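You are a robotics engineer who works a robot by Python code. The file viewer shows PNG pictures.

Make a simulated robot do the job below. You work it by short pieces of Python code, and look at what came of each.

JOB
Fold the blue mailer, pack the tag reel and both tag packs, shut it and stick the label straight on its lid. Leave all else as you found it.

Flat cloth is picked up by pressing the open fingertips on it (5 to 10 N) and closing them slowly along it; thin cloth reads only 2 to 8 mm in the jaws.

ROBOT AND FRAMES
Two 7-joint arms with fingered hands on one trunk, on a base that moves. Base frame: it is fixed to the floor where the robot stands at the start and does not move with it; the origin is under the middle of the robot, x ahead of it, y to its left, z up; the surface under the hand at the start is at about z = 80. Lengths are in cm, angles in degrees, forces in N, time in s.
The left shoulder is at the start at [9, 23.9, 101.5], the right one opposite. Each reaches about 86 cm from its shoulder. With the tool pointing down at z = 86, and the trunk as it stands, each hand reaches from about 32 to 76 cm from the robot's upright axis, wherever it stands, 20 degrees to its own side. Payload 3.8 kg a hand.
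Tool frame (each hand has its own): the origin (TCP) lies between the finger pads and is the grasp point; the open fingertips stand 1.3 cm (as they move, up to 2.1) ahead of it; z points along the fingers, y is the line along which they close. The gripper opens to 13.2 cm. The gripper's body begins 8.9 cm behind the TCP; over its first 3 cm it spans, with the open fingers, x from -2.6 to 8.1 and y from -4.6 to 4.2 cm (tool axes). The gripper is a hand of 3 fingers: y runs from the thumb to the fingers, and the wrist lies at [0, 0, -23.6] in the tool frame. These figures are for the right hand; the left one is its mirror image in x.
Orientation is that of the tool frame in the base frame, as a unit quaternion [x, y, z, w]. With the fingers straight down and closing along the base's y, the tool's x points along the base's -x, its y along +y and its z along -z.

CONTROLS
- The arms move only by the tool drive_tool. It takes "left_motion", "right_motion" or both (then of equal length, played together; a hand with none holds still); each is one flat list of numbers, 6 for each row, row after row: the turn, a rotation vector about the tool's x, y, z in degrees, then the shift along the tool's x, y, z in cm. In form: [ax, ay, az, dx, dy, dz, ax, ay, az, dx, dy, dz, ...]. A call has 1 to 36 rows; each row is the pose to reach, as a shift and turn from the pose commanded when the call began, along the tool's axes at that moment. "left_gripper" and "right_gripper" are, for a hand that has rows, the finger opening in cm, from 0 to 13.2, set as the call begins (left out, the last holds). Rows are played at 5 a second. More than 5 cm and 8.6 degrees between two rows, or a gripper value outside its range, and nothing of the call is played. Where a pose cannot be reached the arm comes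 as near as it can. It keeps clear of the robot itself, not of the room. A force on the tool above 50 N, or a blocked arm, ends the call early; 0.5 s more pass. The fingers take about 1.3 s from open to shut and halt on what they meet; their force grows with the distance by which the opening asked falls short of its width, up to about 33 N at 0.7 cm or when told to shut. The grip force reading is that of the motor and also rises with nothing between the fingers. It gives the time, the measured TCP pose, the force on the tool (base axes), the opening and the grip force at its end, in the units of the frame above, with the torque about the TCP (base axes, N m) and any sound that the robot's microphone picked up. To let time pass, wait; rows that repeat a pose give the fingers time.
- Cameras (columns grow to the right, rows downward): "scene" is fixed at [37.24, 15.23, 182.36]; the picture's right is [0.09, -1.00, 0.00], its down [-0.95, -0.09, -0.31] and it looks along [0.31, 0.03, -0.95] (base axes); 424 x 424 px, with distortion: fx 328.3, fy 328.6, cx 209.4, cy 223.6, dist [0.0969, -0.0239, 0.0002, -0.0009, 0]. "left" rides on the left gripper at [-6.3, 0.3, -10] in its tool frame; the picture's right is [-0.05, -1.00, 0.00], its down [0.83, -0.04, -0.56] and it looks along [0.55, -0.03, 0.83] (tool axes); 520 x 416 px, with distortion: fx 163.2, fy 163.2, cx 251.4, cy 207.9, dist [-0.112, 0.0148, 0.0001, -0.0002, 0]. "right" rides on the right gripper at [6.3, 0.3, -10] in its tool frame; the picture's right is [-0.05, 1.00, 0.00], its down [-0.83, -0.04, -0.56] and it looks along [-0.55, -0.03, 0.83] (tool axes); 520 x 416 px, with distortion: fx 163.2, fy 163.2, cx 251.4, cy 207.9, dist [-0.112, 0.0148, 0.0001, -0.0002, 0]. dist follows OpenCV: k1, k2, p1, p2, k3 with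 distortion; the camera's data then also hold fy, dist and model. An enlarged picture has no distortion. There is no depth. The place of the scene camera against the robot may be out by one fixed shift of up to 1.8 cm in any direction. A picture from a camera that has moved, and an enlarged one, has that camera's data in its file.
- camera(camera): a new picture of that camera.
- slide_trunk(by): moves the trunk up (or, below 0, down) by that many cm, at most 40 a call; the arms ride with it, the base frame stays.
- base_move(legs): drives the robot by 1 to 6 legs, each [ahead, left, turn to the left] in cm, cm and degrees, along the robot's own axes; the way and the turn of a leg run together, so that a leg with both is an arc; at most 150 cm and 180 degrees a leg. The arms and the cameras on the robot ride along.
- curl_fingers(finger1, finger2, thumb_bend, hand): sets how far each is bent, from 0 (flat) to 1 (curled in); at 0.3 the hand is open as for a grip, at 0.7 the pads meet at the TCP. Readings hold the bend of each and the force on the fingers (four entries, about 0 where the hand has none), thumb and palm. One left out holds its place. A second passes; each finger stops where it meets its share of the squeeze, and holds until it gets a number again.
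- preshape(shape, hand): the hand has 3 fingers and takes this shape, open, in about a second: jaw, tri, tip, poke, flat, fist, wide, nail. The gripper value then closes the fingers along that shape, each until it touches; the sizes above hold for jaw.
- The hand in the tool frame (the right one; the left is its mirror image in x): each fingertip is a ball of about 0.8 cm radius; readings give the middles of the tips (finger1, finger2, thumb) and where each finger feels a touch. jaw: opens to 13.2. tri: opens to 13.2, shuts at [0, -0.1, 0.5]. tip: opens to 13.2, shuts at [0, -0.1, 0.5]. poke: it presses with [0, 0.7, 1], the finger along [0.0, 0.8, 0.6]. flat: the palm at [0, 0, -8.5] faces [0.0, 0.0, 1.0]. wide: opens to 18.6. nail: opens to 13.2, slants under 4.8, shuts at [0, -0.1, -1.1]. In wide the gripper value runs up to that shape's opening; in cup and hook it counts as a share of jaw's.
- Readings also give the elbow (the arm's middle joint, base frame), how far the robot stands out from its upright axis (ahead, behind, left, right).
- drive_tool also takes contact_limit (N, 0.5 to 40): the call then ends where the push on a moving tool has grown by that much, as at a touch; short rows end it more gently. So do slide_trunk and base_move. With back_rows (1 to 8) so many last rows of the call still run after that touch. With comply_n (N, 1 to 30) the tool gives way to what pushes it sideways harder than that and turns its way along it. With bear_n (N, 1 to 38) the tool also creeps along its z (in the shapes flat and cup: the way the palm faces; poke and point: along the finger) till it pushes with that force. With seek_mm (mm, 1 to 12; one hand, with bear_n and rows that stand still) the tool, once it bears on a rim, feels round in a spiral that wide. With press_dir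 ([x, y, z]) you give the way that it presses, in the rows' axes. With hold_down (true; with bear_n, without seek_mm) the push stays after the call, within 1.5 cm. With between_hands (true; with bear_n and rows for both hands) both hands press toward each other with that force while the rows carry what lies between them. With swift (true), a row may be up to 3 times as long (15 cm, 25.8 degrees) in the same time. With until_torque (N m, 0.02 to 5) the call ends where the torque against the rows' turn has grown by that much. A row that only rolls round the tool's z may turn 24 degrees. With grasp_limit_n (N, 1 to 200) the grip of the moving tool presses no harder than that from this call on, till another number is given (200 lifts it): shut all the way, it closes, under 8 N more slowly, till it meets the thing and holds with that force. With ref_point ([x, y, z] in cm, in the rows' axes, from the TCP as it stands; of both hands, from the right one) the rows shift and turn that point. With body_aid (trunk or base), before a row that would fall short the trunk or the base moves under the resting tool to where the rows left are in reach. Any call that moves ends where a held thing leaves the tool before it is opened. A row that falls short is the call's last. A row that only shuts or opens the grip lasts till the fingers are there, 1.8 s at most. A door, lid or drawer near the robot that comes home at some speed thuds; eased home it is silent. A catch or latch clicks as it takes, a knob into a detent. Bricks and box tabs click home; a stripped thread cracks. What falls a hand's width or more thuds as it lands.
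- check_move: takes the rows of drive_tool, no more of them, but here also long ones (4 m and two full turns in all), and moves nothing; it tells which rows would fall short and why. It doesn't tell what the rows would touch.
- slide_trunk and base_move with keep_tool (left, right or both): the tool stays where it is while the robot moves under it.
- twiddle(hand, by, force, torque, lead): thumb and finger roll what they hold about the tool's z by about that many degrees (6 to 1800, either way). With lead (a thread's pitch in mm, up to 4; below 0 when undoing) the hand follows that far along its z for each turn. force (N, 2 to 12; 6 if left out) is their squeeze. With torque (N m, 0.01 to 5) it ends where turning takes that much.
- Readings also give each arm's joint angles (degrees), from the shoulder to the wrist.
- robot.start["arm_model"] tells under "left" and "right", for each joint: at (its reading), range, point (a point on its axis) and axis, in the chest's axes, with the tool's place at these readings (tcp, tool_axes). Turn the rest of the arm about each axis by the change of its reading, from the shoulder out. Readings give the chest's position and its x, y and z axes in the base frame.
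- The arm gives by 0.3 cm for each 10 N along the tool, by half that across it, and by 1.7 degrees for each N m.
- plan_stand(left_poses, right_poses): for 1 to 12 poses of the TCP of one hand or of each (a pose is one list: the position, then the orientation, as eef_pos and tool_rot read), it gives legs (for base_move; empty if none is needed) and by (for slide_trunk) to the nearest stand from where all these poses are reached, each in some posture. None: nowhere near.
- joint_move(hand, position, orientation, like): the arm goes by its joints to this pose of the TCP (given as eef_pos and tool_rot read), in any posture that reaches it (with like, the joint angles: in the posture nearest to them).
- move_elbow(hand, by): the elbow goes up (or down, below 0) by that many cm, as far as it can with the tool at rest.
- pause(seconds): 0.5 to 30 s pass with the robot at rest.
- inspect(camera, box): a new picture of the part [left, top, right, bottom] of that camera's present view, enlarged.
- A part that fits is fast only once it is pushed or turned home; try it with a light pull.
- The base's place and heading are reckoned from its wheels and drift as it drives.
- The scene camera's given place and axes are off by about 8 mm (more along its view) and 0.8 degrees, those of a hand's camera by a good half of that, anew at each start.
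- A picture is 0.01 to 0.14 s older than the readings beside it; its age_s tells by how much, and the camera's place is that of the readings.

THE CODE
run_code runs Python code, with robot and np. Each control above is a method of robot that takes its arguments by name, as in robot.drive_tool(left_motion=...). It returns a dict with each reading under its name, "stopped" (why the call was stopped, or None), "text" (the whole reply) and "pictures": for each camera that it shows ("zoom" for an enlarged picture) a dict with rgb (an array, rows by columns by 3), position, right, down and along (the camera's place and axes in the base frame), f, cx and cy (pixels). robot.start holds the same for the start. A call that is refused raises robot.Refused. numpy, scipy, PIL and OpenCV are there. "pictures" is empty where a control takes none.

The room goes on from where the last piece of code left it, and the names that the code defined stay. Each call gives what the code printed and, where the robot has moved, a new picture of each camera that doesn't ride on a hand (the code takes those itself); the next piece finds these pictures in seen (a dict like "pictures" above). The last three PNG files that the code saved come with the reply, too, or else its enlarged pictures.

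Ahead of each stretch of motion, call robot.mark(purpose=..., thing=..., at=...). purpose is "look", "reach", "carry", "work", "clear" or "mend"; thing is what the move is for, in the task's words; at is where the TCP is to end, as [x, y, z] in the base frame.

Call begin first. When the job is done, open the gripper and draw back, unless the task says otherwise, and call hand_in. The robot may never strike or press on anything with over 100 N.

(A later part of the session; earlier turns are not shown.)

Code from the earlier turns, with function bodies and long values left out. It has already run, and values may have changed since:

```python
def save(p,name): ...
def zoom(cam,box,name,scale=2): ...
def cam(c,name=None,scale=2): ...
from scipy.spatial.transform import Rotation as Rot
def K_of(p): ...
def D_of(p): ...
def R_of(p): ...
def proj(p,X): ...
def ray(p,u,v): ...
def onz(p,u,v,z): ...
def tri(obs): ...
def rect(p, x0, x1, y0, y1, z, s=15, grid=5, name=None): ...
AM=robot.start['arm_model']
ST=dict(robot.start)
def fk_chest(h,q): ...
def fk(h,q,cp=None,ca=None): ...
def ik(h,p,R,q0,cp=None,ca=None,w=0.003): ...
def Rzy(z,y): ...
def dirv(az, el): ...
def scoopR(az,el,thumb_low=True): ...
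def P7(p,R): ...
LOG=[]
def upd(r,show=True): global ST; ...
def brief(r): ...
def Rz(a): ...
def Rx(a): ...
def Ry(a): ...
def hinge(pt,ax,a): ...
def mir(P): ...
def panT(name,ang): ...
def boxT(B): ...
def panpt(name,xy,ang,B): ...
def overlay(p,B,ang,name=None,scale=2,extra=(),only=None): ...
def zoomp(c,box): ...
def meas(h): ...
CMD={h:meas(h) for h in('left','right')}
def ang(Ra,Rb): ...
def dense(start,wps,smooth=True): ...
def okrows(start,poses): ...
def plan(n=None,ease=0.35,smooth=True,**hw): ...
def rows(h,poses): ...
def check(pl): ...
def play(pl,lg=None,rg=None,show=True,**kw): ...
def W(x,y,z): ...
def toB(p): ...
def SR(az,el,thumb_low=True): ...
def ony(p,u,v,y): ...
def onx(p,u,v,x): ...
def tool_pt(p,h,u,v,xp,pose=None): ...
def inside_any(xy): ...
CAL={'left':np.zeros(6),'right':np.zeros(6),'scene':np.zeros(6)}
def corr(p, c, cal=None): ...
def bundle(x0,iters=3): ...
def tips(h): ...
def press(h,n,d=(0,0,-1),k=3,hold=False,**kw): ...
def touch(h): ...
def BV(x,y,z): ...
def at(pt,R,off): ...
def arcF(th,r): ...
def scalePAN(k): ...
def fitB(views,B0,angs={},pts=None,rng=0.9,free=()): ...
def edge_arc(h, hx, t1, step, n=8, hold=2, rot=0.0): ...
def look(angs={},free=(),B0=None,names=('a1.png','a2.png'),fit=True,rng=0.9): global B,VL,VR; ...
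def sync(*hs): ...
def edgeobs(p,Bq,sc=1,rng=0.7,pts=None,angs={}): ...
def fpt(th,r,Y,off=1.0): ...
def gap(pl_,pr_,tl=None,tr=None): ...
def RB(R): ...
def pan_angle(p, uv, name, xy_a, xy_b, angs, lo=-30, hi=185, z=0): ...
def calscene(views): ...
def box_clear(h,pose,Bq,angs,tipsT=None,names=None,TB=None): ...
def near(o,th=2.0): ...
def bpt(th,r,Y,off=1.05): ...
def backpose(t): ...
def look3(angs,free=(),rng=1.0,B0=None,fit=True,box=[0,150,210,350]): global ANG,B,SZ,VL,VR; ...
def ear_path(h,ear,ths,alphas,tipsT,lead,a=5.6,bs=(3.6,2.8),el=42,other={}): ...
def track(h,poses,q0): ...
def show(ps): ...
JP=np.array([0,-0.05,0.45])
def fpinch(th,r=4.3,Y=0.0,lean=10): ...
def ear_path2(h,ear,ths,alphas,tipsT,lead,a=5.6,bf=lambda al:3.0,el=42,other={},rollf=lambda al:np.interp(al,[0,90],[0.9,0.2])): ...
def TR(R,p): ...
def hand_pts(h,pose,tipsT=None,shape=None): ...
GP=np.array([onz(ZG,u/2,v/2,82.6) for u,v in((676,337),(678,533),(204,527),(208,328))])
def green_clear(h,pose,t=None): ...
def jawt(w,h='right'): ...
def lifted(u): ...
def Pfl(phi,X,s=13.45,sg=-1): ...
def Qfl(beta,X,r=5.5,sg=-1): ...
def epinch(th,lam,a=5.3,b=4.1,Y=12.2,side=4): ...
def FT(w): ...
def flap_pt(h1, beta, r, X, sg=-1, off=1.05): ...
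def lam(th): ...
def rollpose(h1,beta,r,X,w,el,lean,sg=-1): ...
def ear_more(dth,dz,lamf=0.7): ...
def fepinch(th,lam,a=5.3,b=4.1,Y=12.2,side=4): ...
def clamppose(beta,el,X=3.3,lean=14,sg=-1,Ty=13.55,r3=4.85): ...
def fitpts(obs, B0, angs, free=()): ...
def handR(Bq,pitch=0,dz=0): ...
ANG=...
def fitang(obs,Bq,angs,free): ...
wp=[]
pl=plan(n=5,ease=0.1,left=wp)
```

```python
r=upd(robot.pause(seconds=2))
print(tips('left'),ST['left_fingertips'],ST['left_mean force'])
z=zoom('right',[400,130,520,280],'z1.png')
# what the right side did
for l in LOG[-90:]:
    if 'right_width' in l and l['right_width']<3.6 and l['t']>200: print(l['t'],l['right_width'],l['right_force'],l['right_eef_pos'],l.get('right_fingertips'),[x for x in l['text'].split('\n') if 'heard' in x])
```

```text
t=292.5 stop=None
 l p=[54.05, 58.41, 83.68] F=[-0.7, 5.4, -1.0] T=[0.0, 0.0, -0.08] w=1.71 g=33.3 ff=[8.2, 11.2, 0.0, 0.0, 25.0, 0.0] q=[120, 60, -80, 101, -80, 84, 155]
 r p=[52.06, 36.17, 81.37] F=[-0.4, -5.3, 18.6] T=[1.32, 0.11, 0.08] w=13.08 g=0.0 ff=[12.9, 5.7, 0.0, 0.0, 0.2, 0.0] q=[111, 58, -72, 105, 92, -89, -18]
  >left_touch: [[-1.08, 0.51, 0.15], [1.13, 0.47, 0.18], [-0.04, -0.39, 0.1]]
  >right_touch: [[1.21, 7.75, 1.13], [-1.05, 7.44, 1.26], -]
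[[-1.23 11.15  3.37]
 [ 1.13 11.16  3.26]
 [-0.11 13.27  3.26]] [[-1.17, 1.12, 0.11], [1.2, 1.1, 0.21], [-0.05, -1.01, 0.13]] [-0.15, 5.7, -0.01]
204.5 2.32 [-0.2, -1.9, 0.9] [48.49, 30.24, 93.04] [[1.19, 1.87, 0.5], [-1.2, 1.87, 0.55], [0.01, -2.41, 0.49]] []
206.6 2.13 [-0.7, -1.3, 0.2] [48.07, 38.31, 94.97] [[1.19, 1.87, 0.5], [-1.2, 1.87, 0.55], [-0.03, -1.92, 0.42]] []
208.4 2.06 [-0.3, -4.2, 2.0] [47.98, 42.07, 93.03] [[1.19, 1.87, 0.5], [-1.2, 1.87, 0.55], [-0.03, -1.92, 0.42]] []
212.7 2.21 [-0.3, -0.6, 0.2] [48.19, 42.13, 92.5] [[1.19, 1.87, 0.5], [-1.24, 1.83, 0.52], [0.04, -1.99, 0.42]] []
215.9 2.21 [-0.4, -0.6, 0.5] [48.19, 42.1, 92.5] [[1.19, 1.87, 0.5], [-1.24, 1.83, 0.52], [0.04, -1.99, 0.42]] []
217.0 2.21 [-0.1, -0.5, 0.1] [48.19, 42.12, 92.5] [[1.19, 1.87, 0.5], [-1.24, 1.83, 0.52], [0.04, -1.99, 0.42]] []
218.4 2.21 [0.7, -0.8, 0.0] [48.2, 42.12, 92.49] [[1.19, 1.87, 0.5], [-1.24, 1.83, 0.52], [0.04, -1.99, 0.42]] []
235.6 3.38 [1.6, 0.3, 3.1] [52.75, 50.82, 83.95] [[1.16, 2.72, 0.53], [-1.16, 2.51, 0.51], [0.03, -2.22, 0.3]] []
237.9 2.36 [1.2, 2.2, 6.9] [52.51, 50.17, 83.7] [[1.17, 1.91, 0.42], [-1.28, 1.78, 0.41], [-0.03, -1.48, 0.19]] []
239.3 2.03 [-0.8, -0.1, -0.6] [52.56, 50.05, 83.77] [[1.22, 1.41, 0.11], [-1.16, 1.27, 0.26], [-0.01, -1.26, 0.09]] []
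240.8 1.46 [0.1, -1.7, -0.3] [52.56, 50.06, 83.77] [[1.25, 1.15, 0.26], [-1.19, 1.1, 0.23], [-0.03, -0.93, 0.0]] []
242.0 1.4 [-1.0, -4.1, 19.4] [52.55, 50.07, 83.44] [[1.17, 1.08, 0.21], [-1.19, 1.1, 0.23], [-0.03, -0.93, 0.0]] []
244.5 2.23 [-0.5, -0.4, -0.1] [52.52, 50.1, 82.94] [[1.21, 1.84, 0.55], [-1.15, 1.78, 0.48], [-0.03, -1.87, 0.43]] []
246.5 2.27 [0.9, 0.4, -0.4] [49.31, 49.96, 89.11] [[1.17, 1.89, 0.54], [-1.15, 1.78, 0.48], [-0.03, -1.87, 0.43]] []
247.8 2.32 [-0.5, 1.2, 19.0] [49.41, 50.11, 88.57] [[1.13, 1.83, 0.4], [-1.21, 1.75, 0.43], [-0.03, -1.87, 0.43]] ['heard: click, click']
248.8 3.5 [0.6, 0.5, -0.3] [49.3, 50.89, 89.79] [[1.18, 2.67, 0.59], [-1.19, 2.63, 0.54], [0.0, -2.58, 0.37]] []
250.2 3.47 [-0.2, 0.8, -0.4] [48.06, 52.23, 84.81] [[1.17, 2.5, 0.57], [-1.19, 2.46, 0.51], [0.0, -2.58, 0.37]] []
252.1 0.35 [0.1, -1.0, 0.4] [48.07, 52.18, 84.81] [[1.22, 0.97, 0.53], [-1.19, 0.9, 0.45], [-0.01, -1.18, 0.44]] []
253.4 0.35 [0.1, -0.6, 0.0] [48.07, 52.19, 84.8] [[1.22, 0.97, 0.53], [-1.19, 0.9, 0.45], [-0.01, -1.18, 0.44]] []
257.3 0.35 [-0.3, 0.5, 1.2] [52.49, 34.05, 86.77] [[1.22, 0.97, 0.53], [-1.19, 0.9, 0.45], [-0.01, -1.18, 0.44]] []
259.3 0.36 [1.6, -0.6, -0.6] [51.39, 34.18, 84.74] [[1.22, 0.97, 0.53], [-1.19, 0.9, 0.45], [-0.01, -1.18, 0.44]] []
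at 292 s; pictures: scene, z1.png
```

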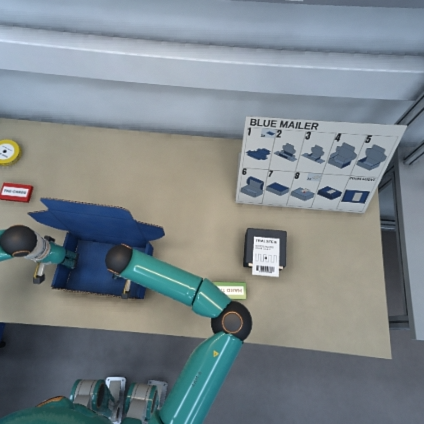

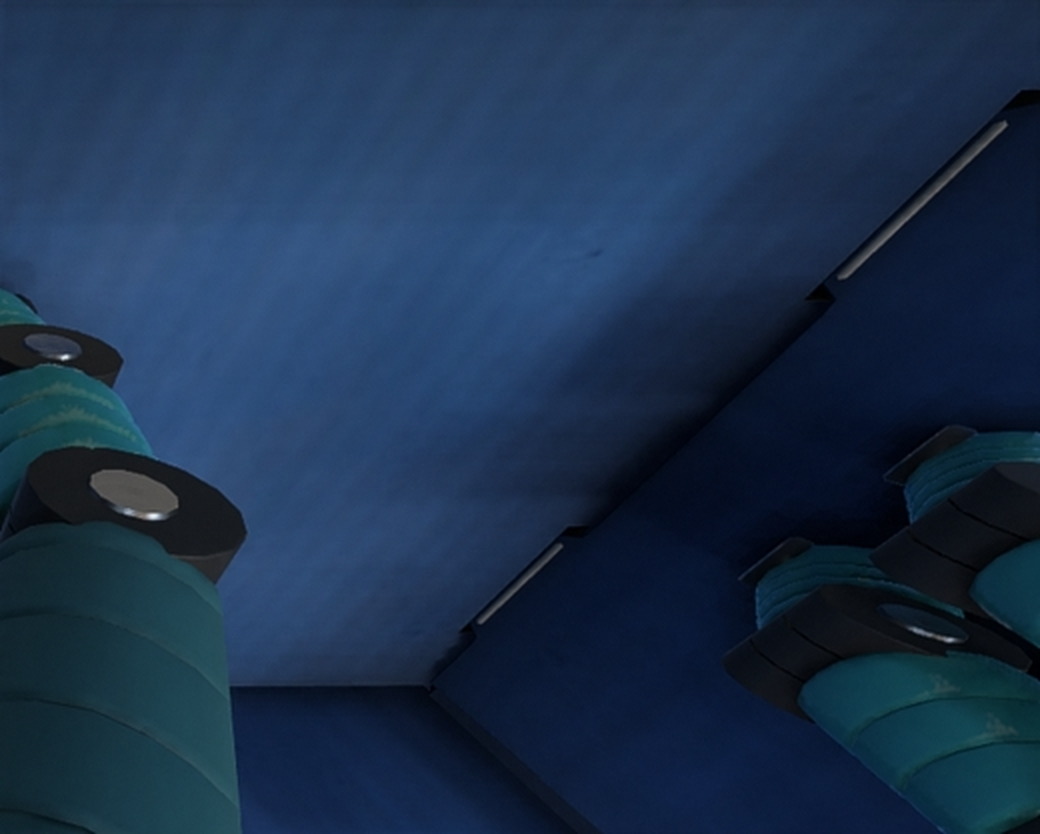

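```python
for l in LOG[-90:]:
    if 240<l['t']<249: print(l['t'],l['right_eef_pos'],l['right_tool_rot'],l['right_force'],l.get('right_touch'),l['right_finger forces'])
print(toB(meas('left')[0]),toB(CMD['left'][0]),ST['left_touch'])
VL=corr(cam('left','vl.png'),'left')
```

```text
240.8 [52.56, 50.06, 83.77] [0.2, 0.972, -0.005, 0.121] [0.1, -1.7, -0.3] [[1.22, 0.61, 0.16], [-1.26, 0.7, 0.2], [-0.06, -0.35, 0.13]] [7.2, 11.4, 0.0, 0.0, 20.2, 0.0]
242.0 [52.55, 50.07, 83.44] [0.2, 0.972, -0.003, 0.126] [-1.0, -4.1, 19.4] [[1.01, 0.6, 0.19], [-1.2, 0.6, 0.32], [-0.01, -0.44, 0.07]] [12.4, 15.8, 0.0, 0.0, 32.7, 0.0]
244.5 [52.52, 50.1, 82.94] [0.2, 0.972, -0.004, 0.122] [-0.5, -0.4, -0.1] None [0.0, 0.0, 0.1, 0.1, 0.0, 0.0]
246.5 [49.31, 49.96, 89.11] [0.204, 0.978, 0.028, 0.024] [0.9, 0.4, -0.4] None [0.0, 0.0, 0.0, 0.0, 0.1, 0.0]
247.8 [49.41, 50.11, 88.57] [0.206, 0.978, 0.036, 0.028] [-0.5, 1.2, 19.0] [[1.23, 1.5, 1.12], [-1.15, 1.36, 1.03], None] [10.0, 7.8, 0.0, 0.0, 0.0, 0.0]
248.8 [49.3, 50.89, 89.79] [0.206, 0.978, 0.027, 0.025] [0.6, 0.5, -0.3] None [0.0, 0.0, 0.0, 0.0, 0.1, 0.0]
[-0.06 12.27  3.43] [ 0.   11.95  3.52] [[-1.08, 0.51, 0.15], [1.13, 0.47, 0.18], [-0.04, -0.39, 0.1]]
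at 292 s; pictures: vl.png
```

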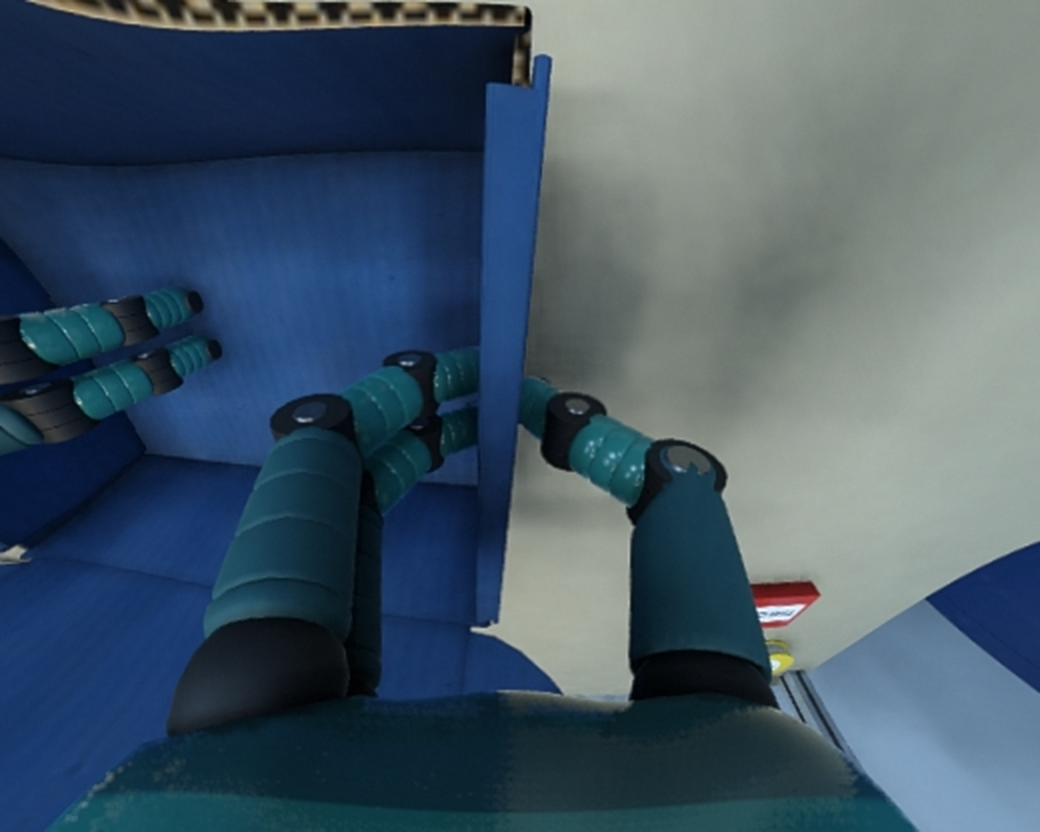

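```python
B=np.array([53.62,46.35,80.25,-2.3]); ANG.update(outL=90,rollL=90,inL=90,front=86)
tg=(CMD['left'][0]+np.array([0,0.3,0]),CMD['left'][1])
pd=[float(v) for v in CMD['left'][1].T@np.array([0,0,-1.])]
robot.mark(purpose='work',thing='left inner wall tabs of the blue mailer',at=[float(v) for v in tg[0]])
r=play({'left':[tg]*3},bear_n=20,press_dir=pd)
print(tips('left'))
z=zoom('right',[400,130,520,280],'z1.png')
```

```text
t=293.5 stop=None
 l p=[54.17, 58.37, 83.61] F=[-2.5, 3.7, 18.8] T=[-0.05, 0.04, -0.01] w=1.83 g=33.2 ff=[12.0, 15.4, 0.1, 0.0, 30.8, 0.1] q=[119, 60, -80, 101, -81, 84, 154]
 r p=[52.02, 36.16, 81.35] F=[0.3, -3.5, 17.5] T=[1.3, 0.04, -0.1] w=13.04 g=0.2 ff=[11.5, 5.6, 0.1, 0.0, 0.1, 0.1] q=[111, 58, -72, 105, 92, -89, -18]
  >left_touch: [[-1.25, 0.66, 0.14], [1.29, 0.58, 0.15], [-0.08, -0.3, 0.08]]
  >right_touch: [[1.27, 7.81, 1.1], [-1.07, 7.58, 1.14], -]
  >heard: click, click
[[-1.11 10.91  3.3 ]
 [ 1.26 10.92  3.21]
 [ 0.   12.89  3.37]]
at 294 s; pictures: scene, z1.png
```

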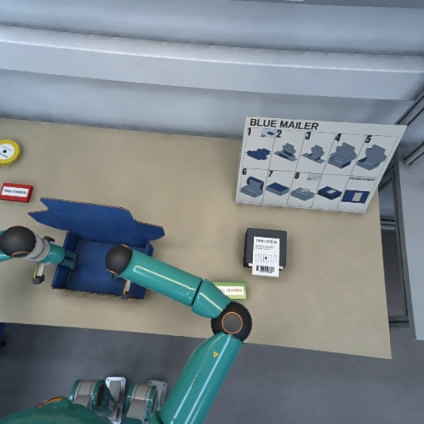

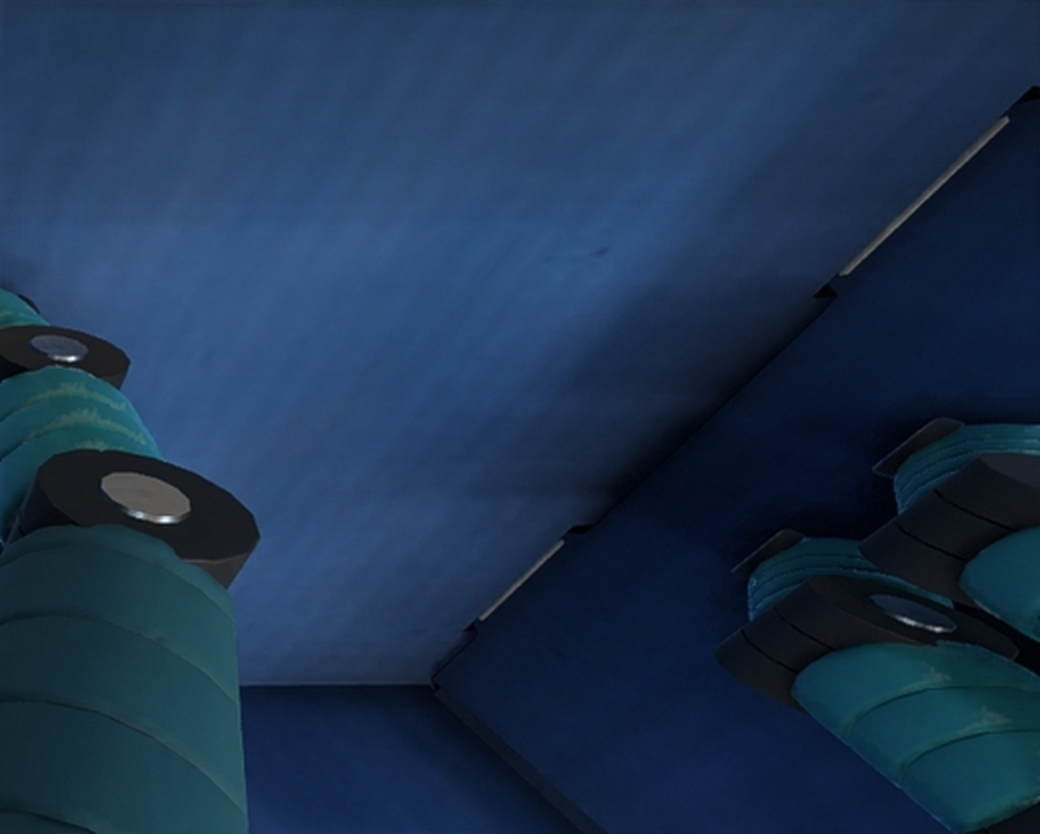

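```python
print(JP, CAL)
for w in (0,3,5.5,7,9.5,11,13):
    C,rr=hand_pts('left',(np.zeros(3),np.eye(3)),jawt(w,'left'))
    print(w,[ (round(float(c[1]),1),round(float(c[2]),1),round(float(r_),2)) for c,r_ in zip(C[:12],rr[:12])])
print(np.c_[C,rr][24:].round(1))
Z1=corr(zoom('scene',[0,125,90,215],'z1.png'),'scene'); Z2=corr(zoom('scene',[200,220,300,320],'z2.png'),'scene')
```

```text
[ 0.   -0.05  0.45] {'left': array([ 0.01,  0.13,  0.47,  0.12, -0.1 ,  0.  ]), 'right': array([ 0.11, -0.08, -0.41,  0.15, -0.59, -0.07]), 'scene': array([ 1.9 , -0.96, -0.52, -0.31,  0.11,  0.42])}
0 [(0.8, 0.5, 0.9), (1.4, -0.0, 0.9), (1.9, -0.6, 0.9), (2.5, -1.1, 0.9), (2.5, -1.1, 1.0), (3.0, -2.2, 1.0), (3.5, -3.4, 1.0), (4.0, -4.5, 1.0), (4.0, -4.5, 1.15), (3.7, -6.2, 1.15), (3.5, -7.8, 1.15), (3.2, -9.5, 1.15)]
3 [(2.4, 0.5, 0.9), (2.7, -0.2, 0.9), (3.1, -0.8, 0.9), (3.5, -1.5, 0.9), (3.5, -1.5, 1.0), (3.9, -2.5, 1.0), (4.3, -3.5, 1.0), (4.8, -4.5, 1.0), (4.8, -4.5, 1.15), (4.2, -6.2, 1.15), (3.7, -7.8, 1.15), (3.2, -9.5, 1.15)]
5.5 [(3.6, 0.5, 0.9), (3.8, -0.2, 0.9), (4.1, -1.0, 0.9), (4.3, -1.7, 0.9), (4.3, -1.7, 1.0), (4.6, -2.6, 1.0), (4.9, -3.6, 1.0), (5.2, -4.5, 1.0), (5.2, -4.5, 1.15), (4.6, -6.2, 1.15), (3.9, -7.8, 1.15), (3.2, -9.5, 1.15)]
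7 [(4.3, 0.5, 0.9), (4.5, -0.3, 0.9), (4.7, -1.0, 0.9), (4.8, -1.8, 0.9), (4.8, -1.8, 1.0), (5.0, -2.7, 1.0), (5.2, -3.6, 1.0), (5.4, -4.5, 1.0), (5.4, -4.5, 1.15), (4.7, -6.2, 1.15), (3.9, -7.8, 1.15), (3.2, -9.5, 1.15)]
9.5 [(5.6, 0.5, 0.9), (5.6, -0.3, 0.9), (5.6, -1.0, 0.9), (5.6, -1.8, 0.9), (5.6, -1.8, 1.0), (5.6, -2.7, 1.0), (5.7, -3.6, 1.0), (5.7, -4.5, 1.0), (5.7, -4.5, 1.15), (4.8, -6.2, 1.15), (4.0, -7.8, 1.15), (3.2, -9.5, 1.15)]
11 [(6.3, 0.5, 0.9), (6.3, -0.3, 0.9), (6.2, -1.0, 0.9), (6.1, -1.8, 0.9), (6.1, -1.8, 1.0), (6.0, -2.7, 1.0), (5.9, -3.6, 1.0), (5.7, -4.5, 1.0), (5.7, -4.5, 1.15), (4.9, -6.2, 1.15), (4.0, -7.8, 1.15), (3.2, -9.5, 1.15)]
13 [(7.3, 0.5, 0.9), (7.2, -0.2, 0.9), (7.0, -1.0, 0.9), (6.8, -1.7, 0.9), (6.8, -1.7, 1.0), (6.4, -2.7, 1.0), (6.1, -3.6, 1.0), (5.7, -4.5, 1.0), (5.7, -4.5, 1.15), (4.9, -6.2, 1.15), (4.0, -7.8, 1.15), (3.2, -9.5, 1.15)]
[[  0.   -7.4   0.4   0.9]
 [  0.   -7.1  -0.3   0.9]
 [  0.   -6.8  -1.    0.9]
 [  0.   -6.5  -1.7   0.9]
 [  0.   -6.5  -1.7   1. ]
 [  0.   -6.2  -2.6   1. ]
 [  0.   -6.   -3.6   1. ]
 [  0.   -5.7  -4.5   1. ]
 [  0.   -5.7  -4.5   1.2]
 [  0.   -4.9  -6.2   1.2]
 [  0.   -4.   -7.8   1.2]
 [  0.   -3.2  -9.5   1.2]
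 [  0.   -1.9 -11.3   2.8]
 [  0.   -1.9 -13.5   2.8]
 [  0.    0.  -11.3   2.8]
 [  0.    0.  -13.5   2.8]
 [  0.    1.9 -11.3   2.8]
 [  0.    1.9 -13.5   2.8]
 [  0.    0.  -16.    4.3]
 [  0.    0.  -19.    4.3]
 [  0.    0.  -23.6   6. ]
 [ -6.9   0.3 -11.    1.9]
 [ -6.    0.3 -13.5   1.2]
 [ -4.5   0.3 -15.5   1.2]
 [  3.5   0.  -14.    1.4]]
at 294 s; pictures: z1.png, z2.png
```

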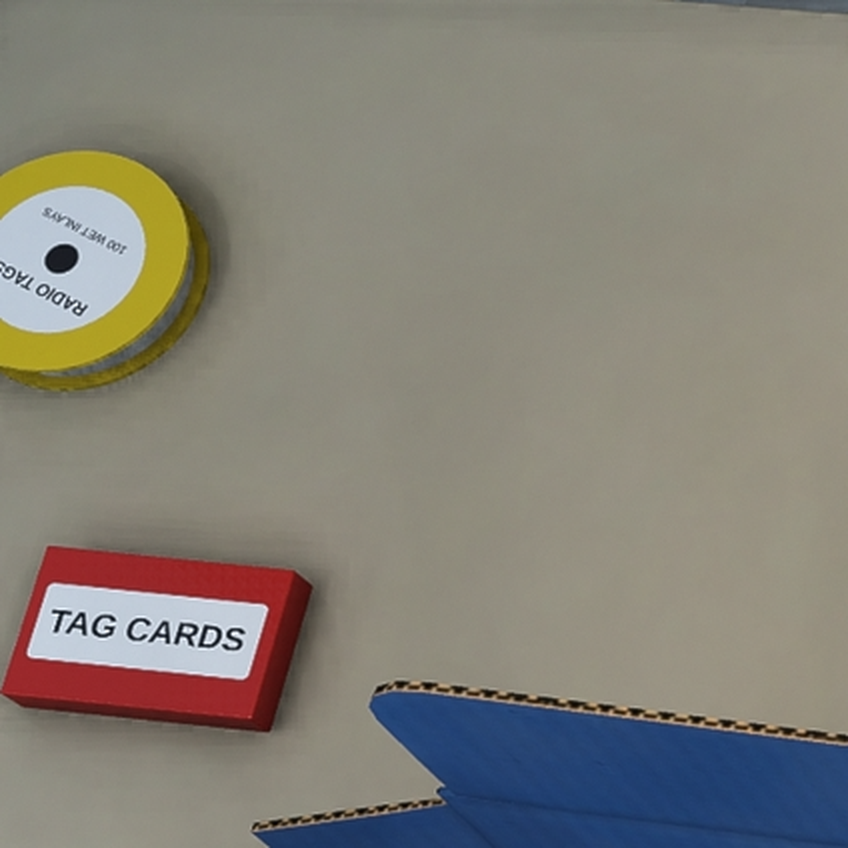

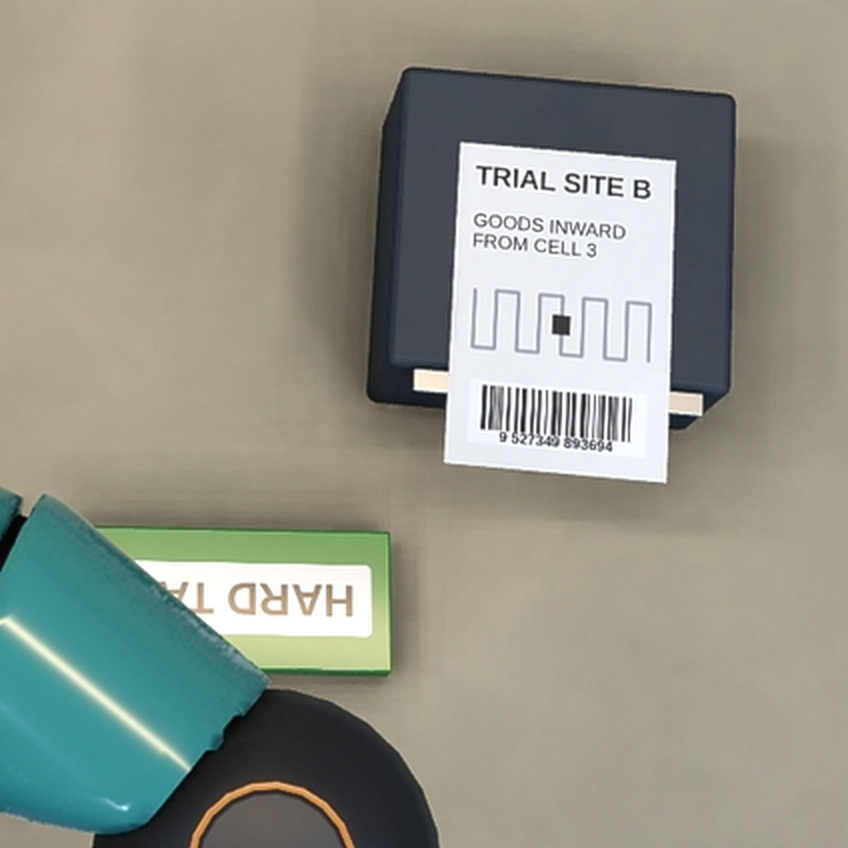

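```python
def vert(p,top,bot,z0=80):
    b=onz(p,bot[0]/2,bot[1]/2,z0); zs=np.arange(80,92,0.05); e=[np.linalg.norm(onz(p,top[0]/2,top[1]/2,z)[:2]-b[:2]) for z in zs]; return b,zs[np.argmin(e)],min(e)
print(vert(Z1,(293,569),(313,586)),vert(Z1,(251,712),(270,731)))
RP=np.array([onz(Z1,u/2,v/2,82.0) for u,v in [(48,546),(293,569),(251,712),(2,693)]]); print(RP,np.linalg.norm(np.roll(RP,-1,0)-RP,axis=1))
def circ(P):
    A=np.c_[2*P[:,:2],np.ones(len(P))]; x=np.linalg.lstsq(A,(P[:,:2]**2).sum(1),rcond=None)[0]; return x[:2],np.sqrt(x[2]+x[:2]@x[:2])
lo=np.array([onz(Z1,u/2,v/2,80.1) for u,v in [(197,210),(210,255),(198,305),(160,355),(120,380),(72,391),(30,386)]]); print('low',circ(lo))
for z in (82,82.4,82.8,83.2):
    hi=np.array([onz(Z1,u/2,v/2,z) for u,v in [(0,175),(40,157),(85,151),(130,160),(170,188),(190,235),(178,288),(140,335),(95,362),(45,372),(0,365)]]); print(z,circ(hi),onz(Z1,61/2,258/2,z))
print(np.array([onz(Z2,u/2,v/2,82.5) for u,v in [(390,532),(390,670),(270,668),(100,527)]]))
ZL=corr(zoom('left',[355,270,435,350],'z1.png'),'left'); ZR=corr(zoom('right',[0,130,130,260],'z2.png'),'right')
print(proj(ZL,RP)*2, proj(ZR,GP)*2)
```

```text
(array([78.53, 75.68, 80.  ]), np.float64(81.44999999999992), np.float64(0.019363120029748666)) (array([72.98, 75.83, 80.  ]), np.float64(81.49999999999991), np.float64(0.14953432579149004))
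[[78.44 84.08 82.  ]
 [78.32 75.32 82.  ]
 [72.93 75.44 82.  ]
 [72.88 84.17 82.  ]] [8.76 5.39 8.73 5.56]
low (array([89.83, 87.02]), np.float64(4.6032014900593))
82 (array([89.52, 86.6 ]), np.float64(4.4976703418377415)) [89.59 86.67 82.  ]
82.4 (array([89.32, 86.31]), np.float64(4.4798849849124345)) [89.39 86.39 82.4 ]
82.8 (array([89.11, 86.02]), np.float64(4.46209962798332)) [89.19 86.1  82.8 ]
83.2 (array([88.91, 85.73]), np.float64(4.444314271058742)) [88.98 85.81 83.2 ]
[[52.4   3.6  82.5 ]
 [47.58  3.34 82.5 ]
 [47.29  7.55 82.5 ]
 [51.68 13.92 82.5 ]]
[[470.09 456.4 ]
 [ 45.38 429.66]
 [158.5  312.05]
 [645.5  336.78]] [[ -485.72   650.31]
 [-1111.07   361.05]
 [ -325.63   229.33]
 [  176.82   575.32]]
at 294 s; pictures: z1.png, z2.png
```

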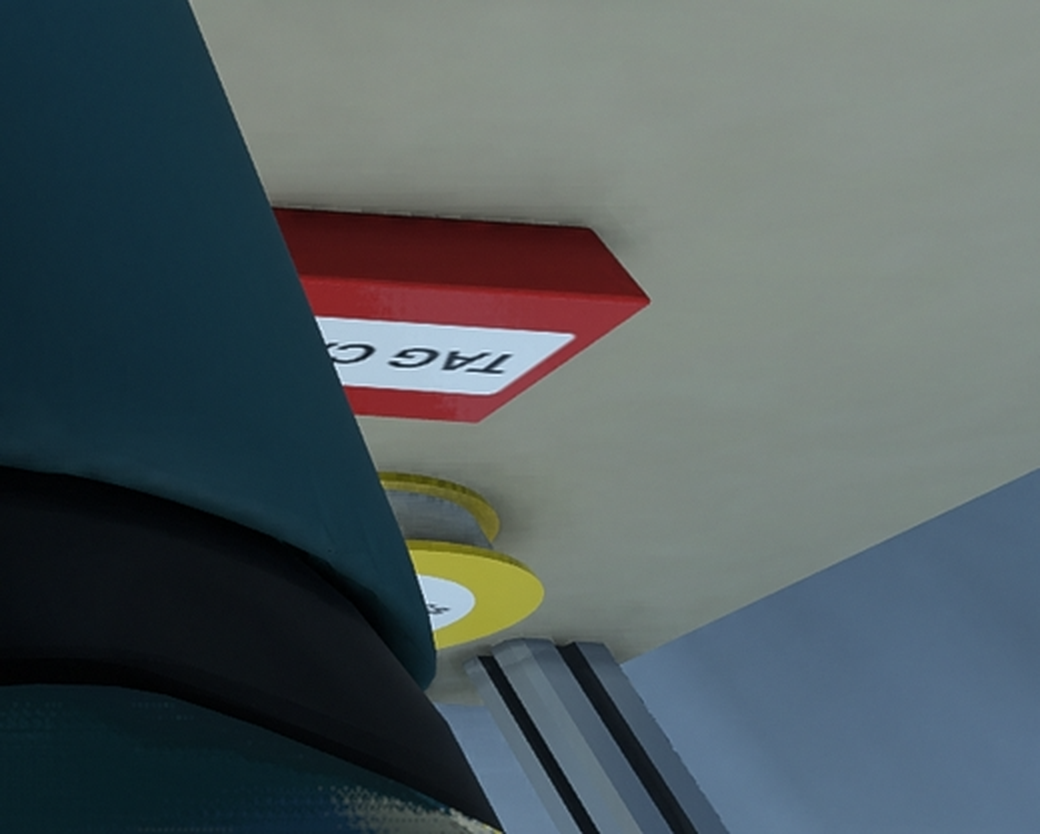

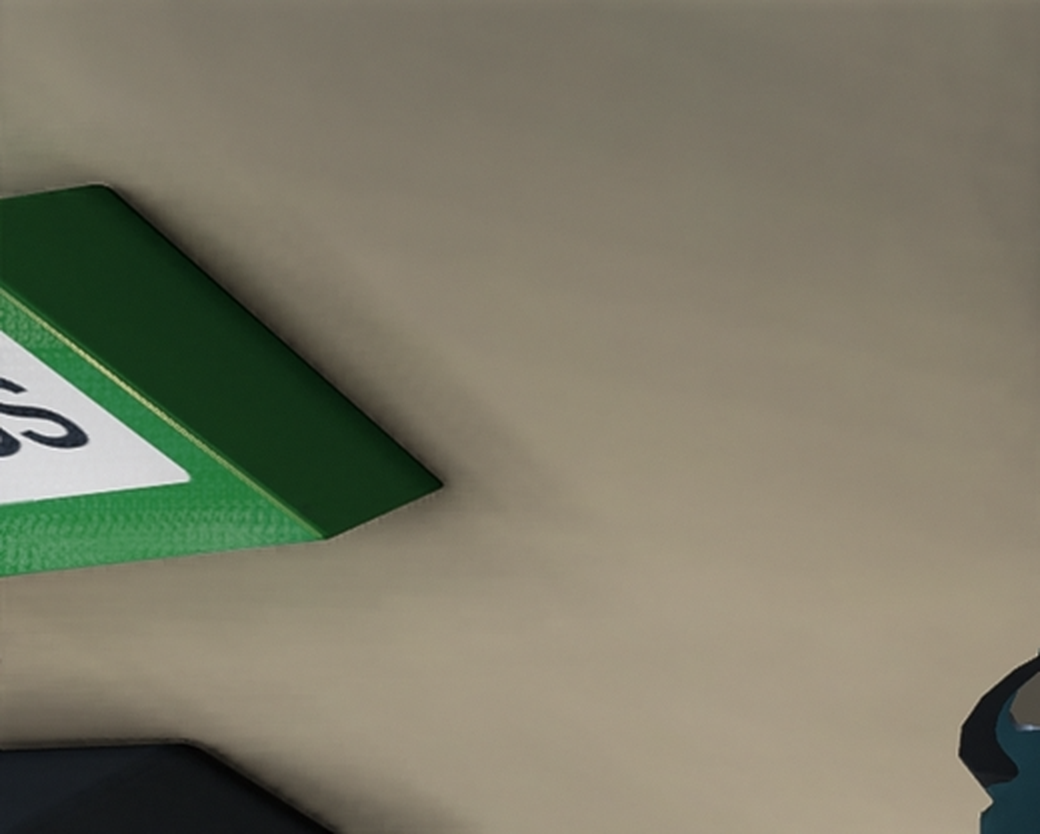

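```python
print('red',vert(ZL,(650,300),(590,228)), tri([(ZL,650/2,300/2),(Z1,1,693/2)]), tri([(ZL,478/2,421/2),(Z1,24,273)]))
print('green',vert(ZR,(326,538),(444,485)), onz(ZR,104/2,185/2,80))
# reel: tangent rays
for nm,pts,zs in [('low',[(385,474),(430,477),(470,492),(497,518),(492,540)],(80,80.2)),('top',[(412,552),(470,556),(520,570),(543,595),(520,622),(470,641),(440,647)],(81.6,82,82.4))]:
    for z in zs:
        P=np.array([onz(ZL,u/2,v/2,z) for u,v in pts]); print(nm,z,circ(P),np.linalg.norm(P[:,:2]-[89.7,86.8],axis=1).round(2))
print('reel side',vert(ZL,(543,595),(499,525)))
print(ST['stands out'] if 'stands out' in ST else [k for k in ST])
print({h:AM[h]['range'] for h in AM})
```

```text
red (array([72.99, 84.94, 80.  ]), np.float64(81.29999999999993), np.float64(0.0008903679826078966)) (array([73.06, 84.81, 81.27]), [0.14179032456203594, 0.14179032456203633]) (array([78.68, 84.77, 81.23]), [0.15245112311466913, 0.15245112311467535])
green (array([51.77, 15.78, 80.  ]), np.float64(81.49999999999991), np.float64(0.016111186654101942)) [46.88 15.43 80.  ]
low 80 (array([90.21, 86.98]), np.float64(5.098116366168953)) [4.55 4.76 4.74 4.97 5.21]
low 80.2 (array([89.58, 86.56]), np.float64(5.02117346075886)) [5.09 5.18 4.96 4.85 4.85]
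top 81.6 (array([89.38, 87.28]), np.float64(4.294469457003417)) [4.6  4.73 4.78 4.84 4.85 4.68 4.48]
top 82 (array([87.96, 86.3 ]), np.float64(4.147041206224669)) [5.97 5.84 5.45 4.83 4.09 3.37 2.97]
top 82.4 (array([86.54, 85.33]), np.float64(3.99961295545169)) [7.42 7.15 6.5  5.41 4.07 2.77 2.11]
reel side (array([87.98, 91.57, 80.  ]), np.float64(81.39999999999992), np.float64(0.10217559142214025))
[56.9, 28.2, 45.4, 44.4]
{'left': [[-66.0, 170.0], [-23.0, 147.0], [-147.0, 147.0], [2.0, 144.0], [-164.0, 164.0], [-115.0, 115.0], [-172.0, 172.0]], 'right': [[-66.0, 170.0], [-23.0, 147.0], [-147.0, 147.0], [2.0, 144.0], [-164.0, 164.0], [-115.0, 115.0], [-172.0, 172.0]]}
at 294 s; pictures: none, as the robot has not moved
```

```python
def pz(p,R): return [float(v) for v in p]+[float(v) for v in Rot.from_matrix(R).as_quat()]
def down(yaz,tilt=0):
    # fingers down, tool y (thumb->fingers) along azimuth yaz; tilt about tool y
    R=Rzy([0,0,-1],dirv(yaz,0)); return R@Ry(tilt)
REEL=np.array([89.8,87.0,81.4]); RED=np.array([75.8,80.3,81.4]); GRN=np.array([49.45,9.5,81.4])
for t in (0,8,14):
    for sgn in ((1,) if t==0 else (1,)):
        R=down(-80,t*sgn)
        r=robot.plan_stand(left_poses=[pz(REEL,R)]); print(t*sgn,R[:,2].round(2),r['text'][:400])
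r=robot.plan_stand(left_poses=[pz(REEL,down(-80,8)),pz(RED,down(180)),pz(W(0,4,1.4),down(-92))],right_poses=[pz(GRN,down(4)),pz(W(0,-4,1.4),down(88))]); print(r['text'])
print(robot.start['text'][:1800])
zoom('scene',[30,300,230,424],'z1.png')
```

```text
0 [ 0.  0. -1.] legs: [[30.0, 7.5, 0.0], [0.0, 0.0, -15.0]]
by: 10.0
8 [ 0.14  0.02 -0.99] legs: [[30.0, 15.0, 0.0]]
by: 10.0
14 [ 0.24  0.04 -0.97] legs: [[30.0, 0.0, 0.0]]
by: 10.0
legs: [[15.0, 15.0, 0.0], [0.0, 0.0, -30.0]]
by: 0.0
t: 0.0
left_eef_pos: [34.43, 43.18, 102.85]
left_tool_rot: [-0.001, 1.0, 0.0, 0.0]
left_force: [-0.4, 0.1, 0.3]
left_wrist_torque: [-0.02, 0.02, 0.02]
left_width: 13.2
left_finger_force: 0.0
left_shape: jaw
left_bend: [0.3, 0.3, 0.3]
left_finger forces: [0.0, 0.0, 0.0, 0.0, 0.0, 0.1]
left_fingertips: [[-1.18, 7.47, 0.48], [1.26, 7.37, 0.55], [-0.01, -7.51, 0.37]]
left_joint angles: [66.2, 143.0, -26.7, 110.1, -43.7, 90.6, -78.9]
left_elbow: [4.75, 46.64, 124.12]
right_eef_pos: [43.87, 2.94, 98.23]
right_tool_rot: [0.0, 1.0, 0.0, 0.0]
right_force: [-0.2, 0.0, -0.2]
right_wrist_torque: [0.02, -0.01, 0.01]
right_width: 13.2
right_finger_force: 0.1
right_shape: jaw
right_bend: [0.3, 0.3, 0.3]
right_finger forces: [0.0, 0.1, 0.0, 0.1, 0.0, 0.0]
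right_fingertips: [[1.14, 7.4, 0.6], [-1.28, 7.38, 0.51], [-0.04, -7.56, 0.38]]
right_joint angles: [125.8, 33.3, -50.9, 93.5, 100.0, -115.2, 1.7]
right_elbow: [41.61, -23.93, 108.74]
trunk travel left (down, up): [-32.5, 15.7]
robot x, y, heading: [-0.26, -0.02, -0.1]
stands out: [49.8, 28.3, 54.1, 31.2]
chest position: [5.13, -0.12, 102.5]
chest axes: [[0.8578, 0.0, -0.514], [0.0, 1.0, 0.0], [0.514, 0.0, 0.8578]]
at 294 s; pictures: scene, z1.png
```

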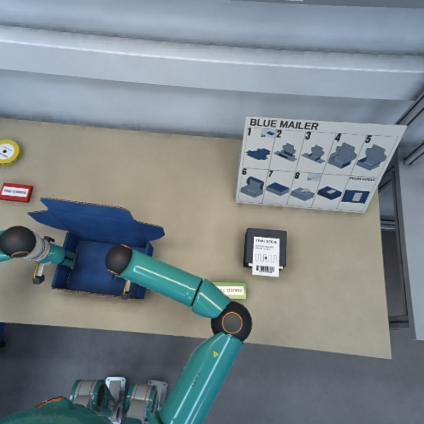

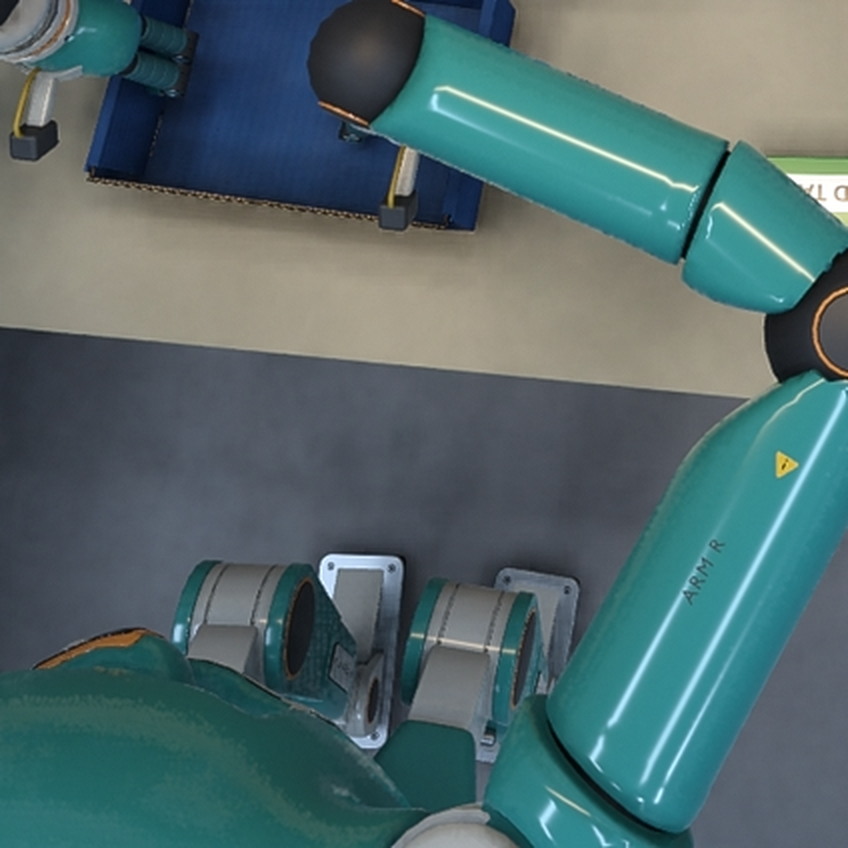

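```python
ZK=corr(zoom('scene',[30,300,230,424],'z1.png'),'scene')
for z in (40,50,55): print('knee',z,onz(ZK,240/2,562/2,z),onz(ZK,195/2,562/2,z))
print('foot',onz(ZK,360/2,555/2,2))
def baseT(b): return TR(Rz(b[2]),[b[0],b[1],0])
def curbase(): return np.array(ST['robot x, y, heading'],float)
def chest_at(b,dz=0):
    T=baseT(b)@np.linalg.inv(baseT(curbase())); cp=(T@np.r_[ST['chest position'],1])[:3]+[0,0,dz]; ca=(T[:3,:3]@np.array(ST['chest axes']).T).T; return cp,ca
def trackb(h,poses,q0,b,dz=0):
    cp,ca=chest_at(b,dz); q=np.array(q0,float); Q=[]
    for p,R in poses:
        q,e=ik(h,p,R,q,cp,ca,w=0.02); Q.append((q.copy(),e,fk(h,q,cp,ca)[2][3]))
    return Q
def path(start,wps,n=None):
    L,f=dense(start,wps); n=n or int(np.ceil(L)); return f(np.arange(1,n+1)/n)
def showQ(Q,step=3):
    for i,(q,e,el) in enumerate(Q):
        if i%step==0 or i==len(Q)-1: print(i,np.round(q).astype(int),round(e,2),np.round(el))
PB=np.array([13.5,58,-12.])
Tm=baseT(curbase())@np.linalg.inv(baseT(PB))
def pre(pose): return ((Tm@np.r_[pose[0],1])[:3],Tm[:3,:3]@pose[1])
up=lambda pose,d:(pose[0]+np.array([0,0,d]),pose[1])
qL=ST['left_joint angles']; qR=ST['right_joint angles']
for yaz in (180,0):
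    hov=(RED+[0,0,10],down(yaz)); print('red yaz',yaz,pre(hov)[0])
    Q=trackb('left',path(meas('left'),[up(meas('left'),8),pre(hov)]),qL,curbase()); showQ(Q,50)
    Q2=trackb('left',path(hov,[(RED,down(yaz)),hov,(W(-3,16,15),down(-92)),(W(0,3.6,1.4),down(-92))]),Q[-1][0],PB); showQ(Q2,4)
for yaz in (4,184):
    hov=(GRN+[0,0,10],down(yaz)); print('green yaz',yaz,pre(hov)[0])
    Q=trackb('right',path(meas('right'),[up(meas('right'),10),pre(hov)]),qR,curbase()); showQ(Q,50)
    Q2=trackb('right',path(hov,[(GRN,down(yaz)),hov,(W(-3,-16,15),down(88)),(W(0,-4,1.4),down(88))]),Q[-1][0],PB); showQ(Q2,4)
```

```text
knee 40 [16.43 59.22 40.  ] [16.07 63.33 40.  ]
knee 50 [17.95 56.02 50.  ] [17.61 59.84 50.  ]
knee 55 [18.71 54.42 55.  ] [18.39 58.1  55.  ]
foot [12.6  57.66  2.  ]
red yaz 180 [58.4  81.79 91.4 ]
0 [124  61 -78  99 -76  89 153] 0.01 [ 39.  85. 111.]
11 [117  82 -73  86 -79  97  44] 0.02 [ 32.  95. 111.]
0 [110  82 -75  89 -81  88  44] 0.01 [ 52.  99. 108.]
4 [117  82 -73  86 -79  98  48] 0.01 [ 52.  98. 111.]
8 [121  88 -72 106 -73  98  95] 0.02 [ 50. 100. 113.]
12 [130  83 -71 128 -64  95 154] 0.02 [ 51.  98. 115.]
16 [ 170   62 -120  124  -50   65  172] 1.31 [ 49.  87. 128.]
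19 [ 165   31 -133  113  -45   39  172] 0.02 [ 50.  70. 127.]
red yaz 0 [58.4  81.79 91.4 ]
0 [124  61 -78  99 -76  89 153] 0.01 [ 39.  85. 111.]
15 [ 142   58 -147   39  -25   92  172] 11.2 [ 38.  84. 116.]
0 [ 140   63 -147   53  -25   76  172] 11.06 [ 56.  89. 115.]
4 [ 146   61 -147   47  -28   87  172] 10.35 [ 55.  88. 118.]
8 [ 169   73 -147   88  -44   76  172] 5.92 [ 48.  94. 124.]
12 [ 170   81 -130  115  -53   78  172] 5.52 [ 47.  97. 124.]
16 [ 170   68 -117  126  -51   71  172] 1.2 [ 48.  90. 127.]
20 [ 165   31 -133  113  -45   39  172] 0.02 [ 50.  70. 127.]
green yaz 4 [47.09  7.1  91.4 ]
0 [116  59 -69 104  97 -94 -18] 0.01 [ 40.   9. 108.]
11 [111 104 -70 109 106 -94  16] 0.01 [ 20.  -6. 112.]
0 [105 104 -74 112 102 -83  17] 0.02 [ 21.   2. 111.]
4 [111 104 -70 108 107 -94  13] 0.01 [ 21.   2. 112.]
8 [115 100 -66 113 109 -98  -7] 0.0 [ 23.   2. 112.]
12 [ 119   90  -63  119  112 -100  -19] 0.0 [ 28.   4. 112.]
16 [121  74 -64 122 110 -98 -21] 0.01 [ 36.   8. 112.]
19 [114  55 -73 118  93 -89 -11] 0.01 [ 44.  14. 106.]
green yaz 184 [47.09  7.1  91.4 ]
0 [116  59 -69 104  97 -94 -18] 0.01 [ 40.   9. 108.]
15 [ 101  103  -58  108  106  -95 -163] 0.02 [ 21.  -6. 112.]
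0 [  94  103  -63  111  102  -84 -163] 0.02 [ 21.   1. 110.]
4 [ 101  103  -58  108  106  -96 -159] 0.01 [ 21.   2. 112.]
8 [ 106  100  -57  112  108 -100 -120] 0.01 [ 23.   2. 112.]
12 [ 112   92  -57  118  110 -102  -73] 0.02 [ 27.   3. 112.]
16 [ 120   78  -61  122  112 -101  -26] 0.02 [ 34.   6. 112.]
20 [113  55 -72 118  93 -90 -11] 0.01 [ 44.  14. 105.]
at 294 s; pictures: z1.png
```

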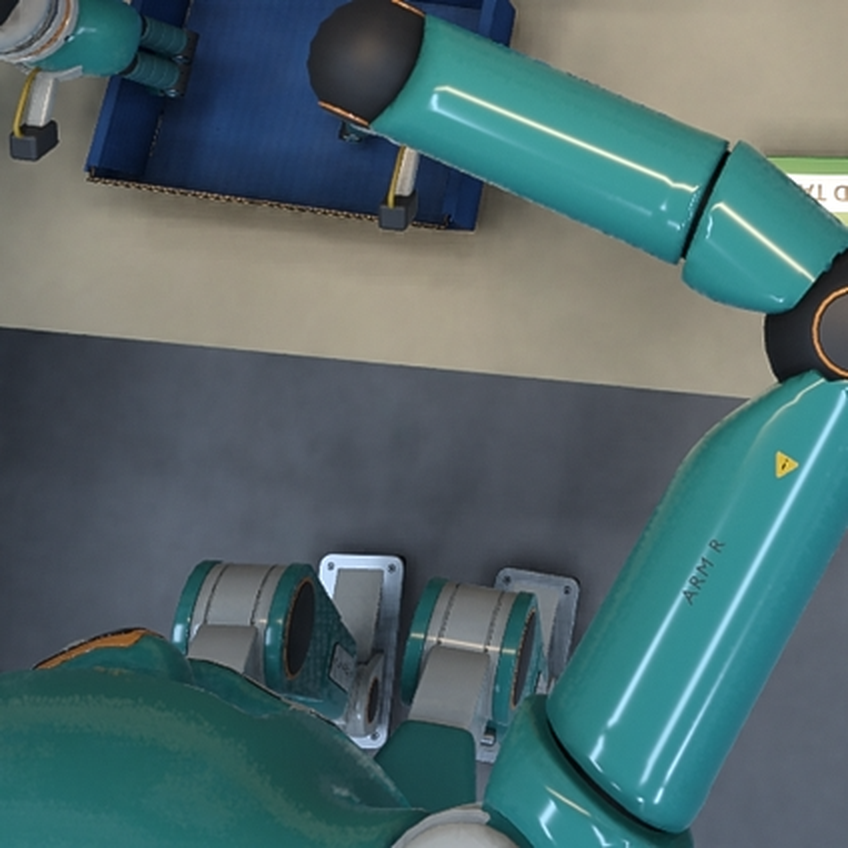

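```python
sync()
CMD['left']=up(CMD['left'],-0.55); CMD['right']=up(CMD['right'],-0.55)
l1=(meas('left')[0]+[0,0.3,3.5],down(-92)); r1=(meas('right')[0]+[0,0,3.5],meas('right')[1])
hovL=(RED+[0,0,9],down(-90.5)); hovR=(GRN+[0,0,9],down(4))
print(pre(hovL)[0],pre(hovR)[0])
robot.mark(purpose='clear',thing='blue mailer',at=[float(v) for v in l1[0]+[0,0,4]])
r=play(plan(n=3,ease=0.2,left=[l1],right=[r1]),lg=10.6)
sync()
wl=[(np.array([54.1,59.2,91.5]),down(-91)),(np.array([54.8,68,92.5]),down(-86)),pre(hovL)]
wr=[(np.array([51.8,36,91.0]),down(88)),(np.array([50.3,27,92.5]),down(66)),pre(hovR)]
pl=plan(left=wl,right=wr); check(pl)
for a,b in zip(pl['left'],pl['right']): print(toB(a[0]),toB(b[0]),near(box_clear('left',a,B,ANG,jawt(10.6,'left')),1.5),near(box_clear('right',b,B,ANG,jawt(6.6)),1.5))
```

```text
[58.4  81.79 90.4 ] [47.09  7.1  90.4 ]
t=295.3 stop=None
 l p=[54.16, 58.65, 86.56] F=[0.6, -1.4, 0.8] T=[0.0, 0.01, -0.02] w=10.34 g=0.1 ff=[0.0, 0.1, 0.1, 0.0, 0.1, 0.0] q=[123, 60, -79, 99, -79, 89, 155]
 r p=[51.98, 36.26, 84.35] F=[0.9, -0.6, -0.6] T=[-0.01, 0.0, -0.03] w=13.04 g=0.0 ff=[0.0, 0.1, 0.1, 0.0, 0.0, 0.1] q=[115, 57, -71, 104, 94, -94, -17]
   left err [-0.01 -0.02 -0.55] 0.6
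   right err [-0.04  0.1  -0.5 ] 2.7
check: 12 rows; every row is in reach
left fingertips at the last pose, as now bent (base frame): [[58.3, 75.6, 90.0], [60.6, 76.2, 90.0], [57.0, 87.9, 90.1]]
right fingertips at the last pose, as now bent (base frame): [[53.8, 10.2, 90.0], [54.4, 7.9, 90.0], [40.0, 5.1, 90.0]]
[-0.   12.39  8.56] [ -1.28 -10.21   7.88] {} {'outR': (1.0, 24), 'rollR': (1.1, 24)}
[-0.03 12.65 10.68] [ -1.4  -10.4   10.71] {} {}
[-0.04 13.31 11.49] [ -1.65 -11.96  11.51] {} {}
[ 0.02 15.55 11.9 ] [ -2.09 -15.61  12.06] {} {}
[ 0.14 18.83 12.17] [ -2.55 -19.53  12.25] {} {}
[ 0.33 21.95 12.25] [ -2.96 -22.84  12.23] {} {}
[ 0.64 24.64 12.16] [ -3.36 -26.13  12.15] {} {}
[ 1.09 27.25 11.94] [ -3.74 -29.32  11.96] {} {}
[ 1.64 29.72 11.59] [ -4.11 -32.33  11.65] {} {}
[ 2.24 31.98 11.14] [ -4.43 -35.08  11.22] {} {}
[ 2.82 33.96 10.64] [ -4.72 -37.49  10.7 ] {} {}
[ 3.36 35.6  10.15] [ -4.95 -39.48  10.15] {} {}
at 295 s; pictures: scene
```

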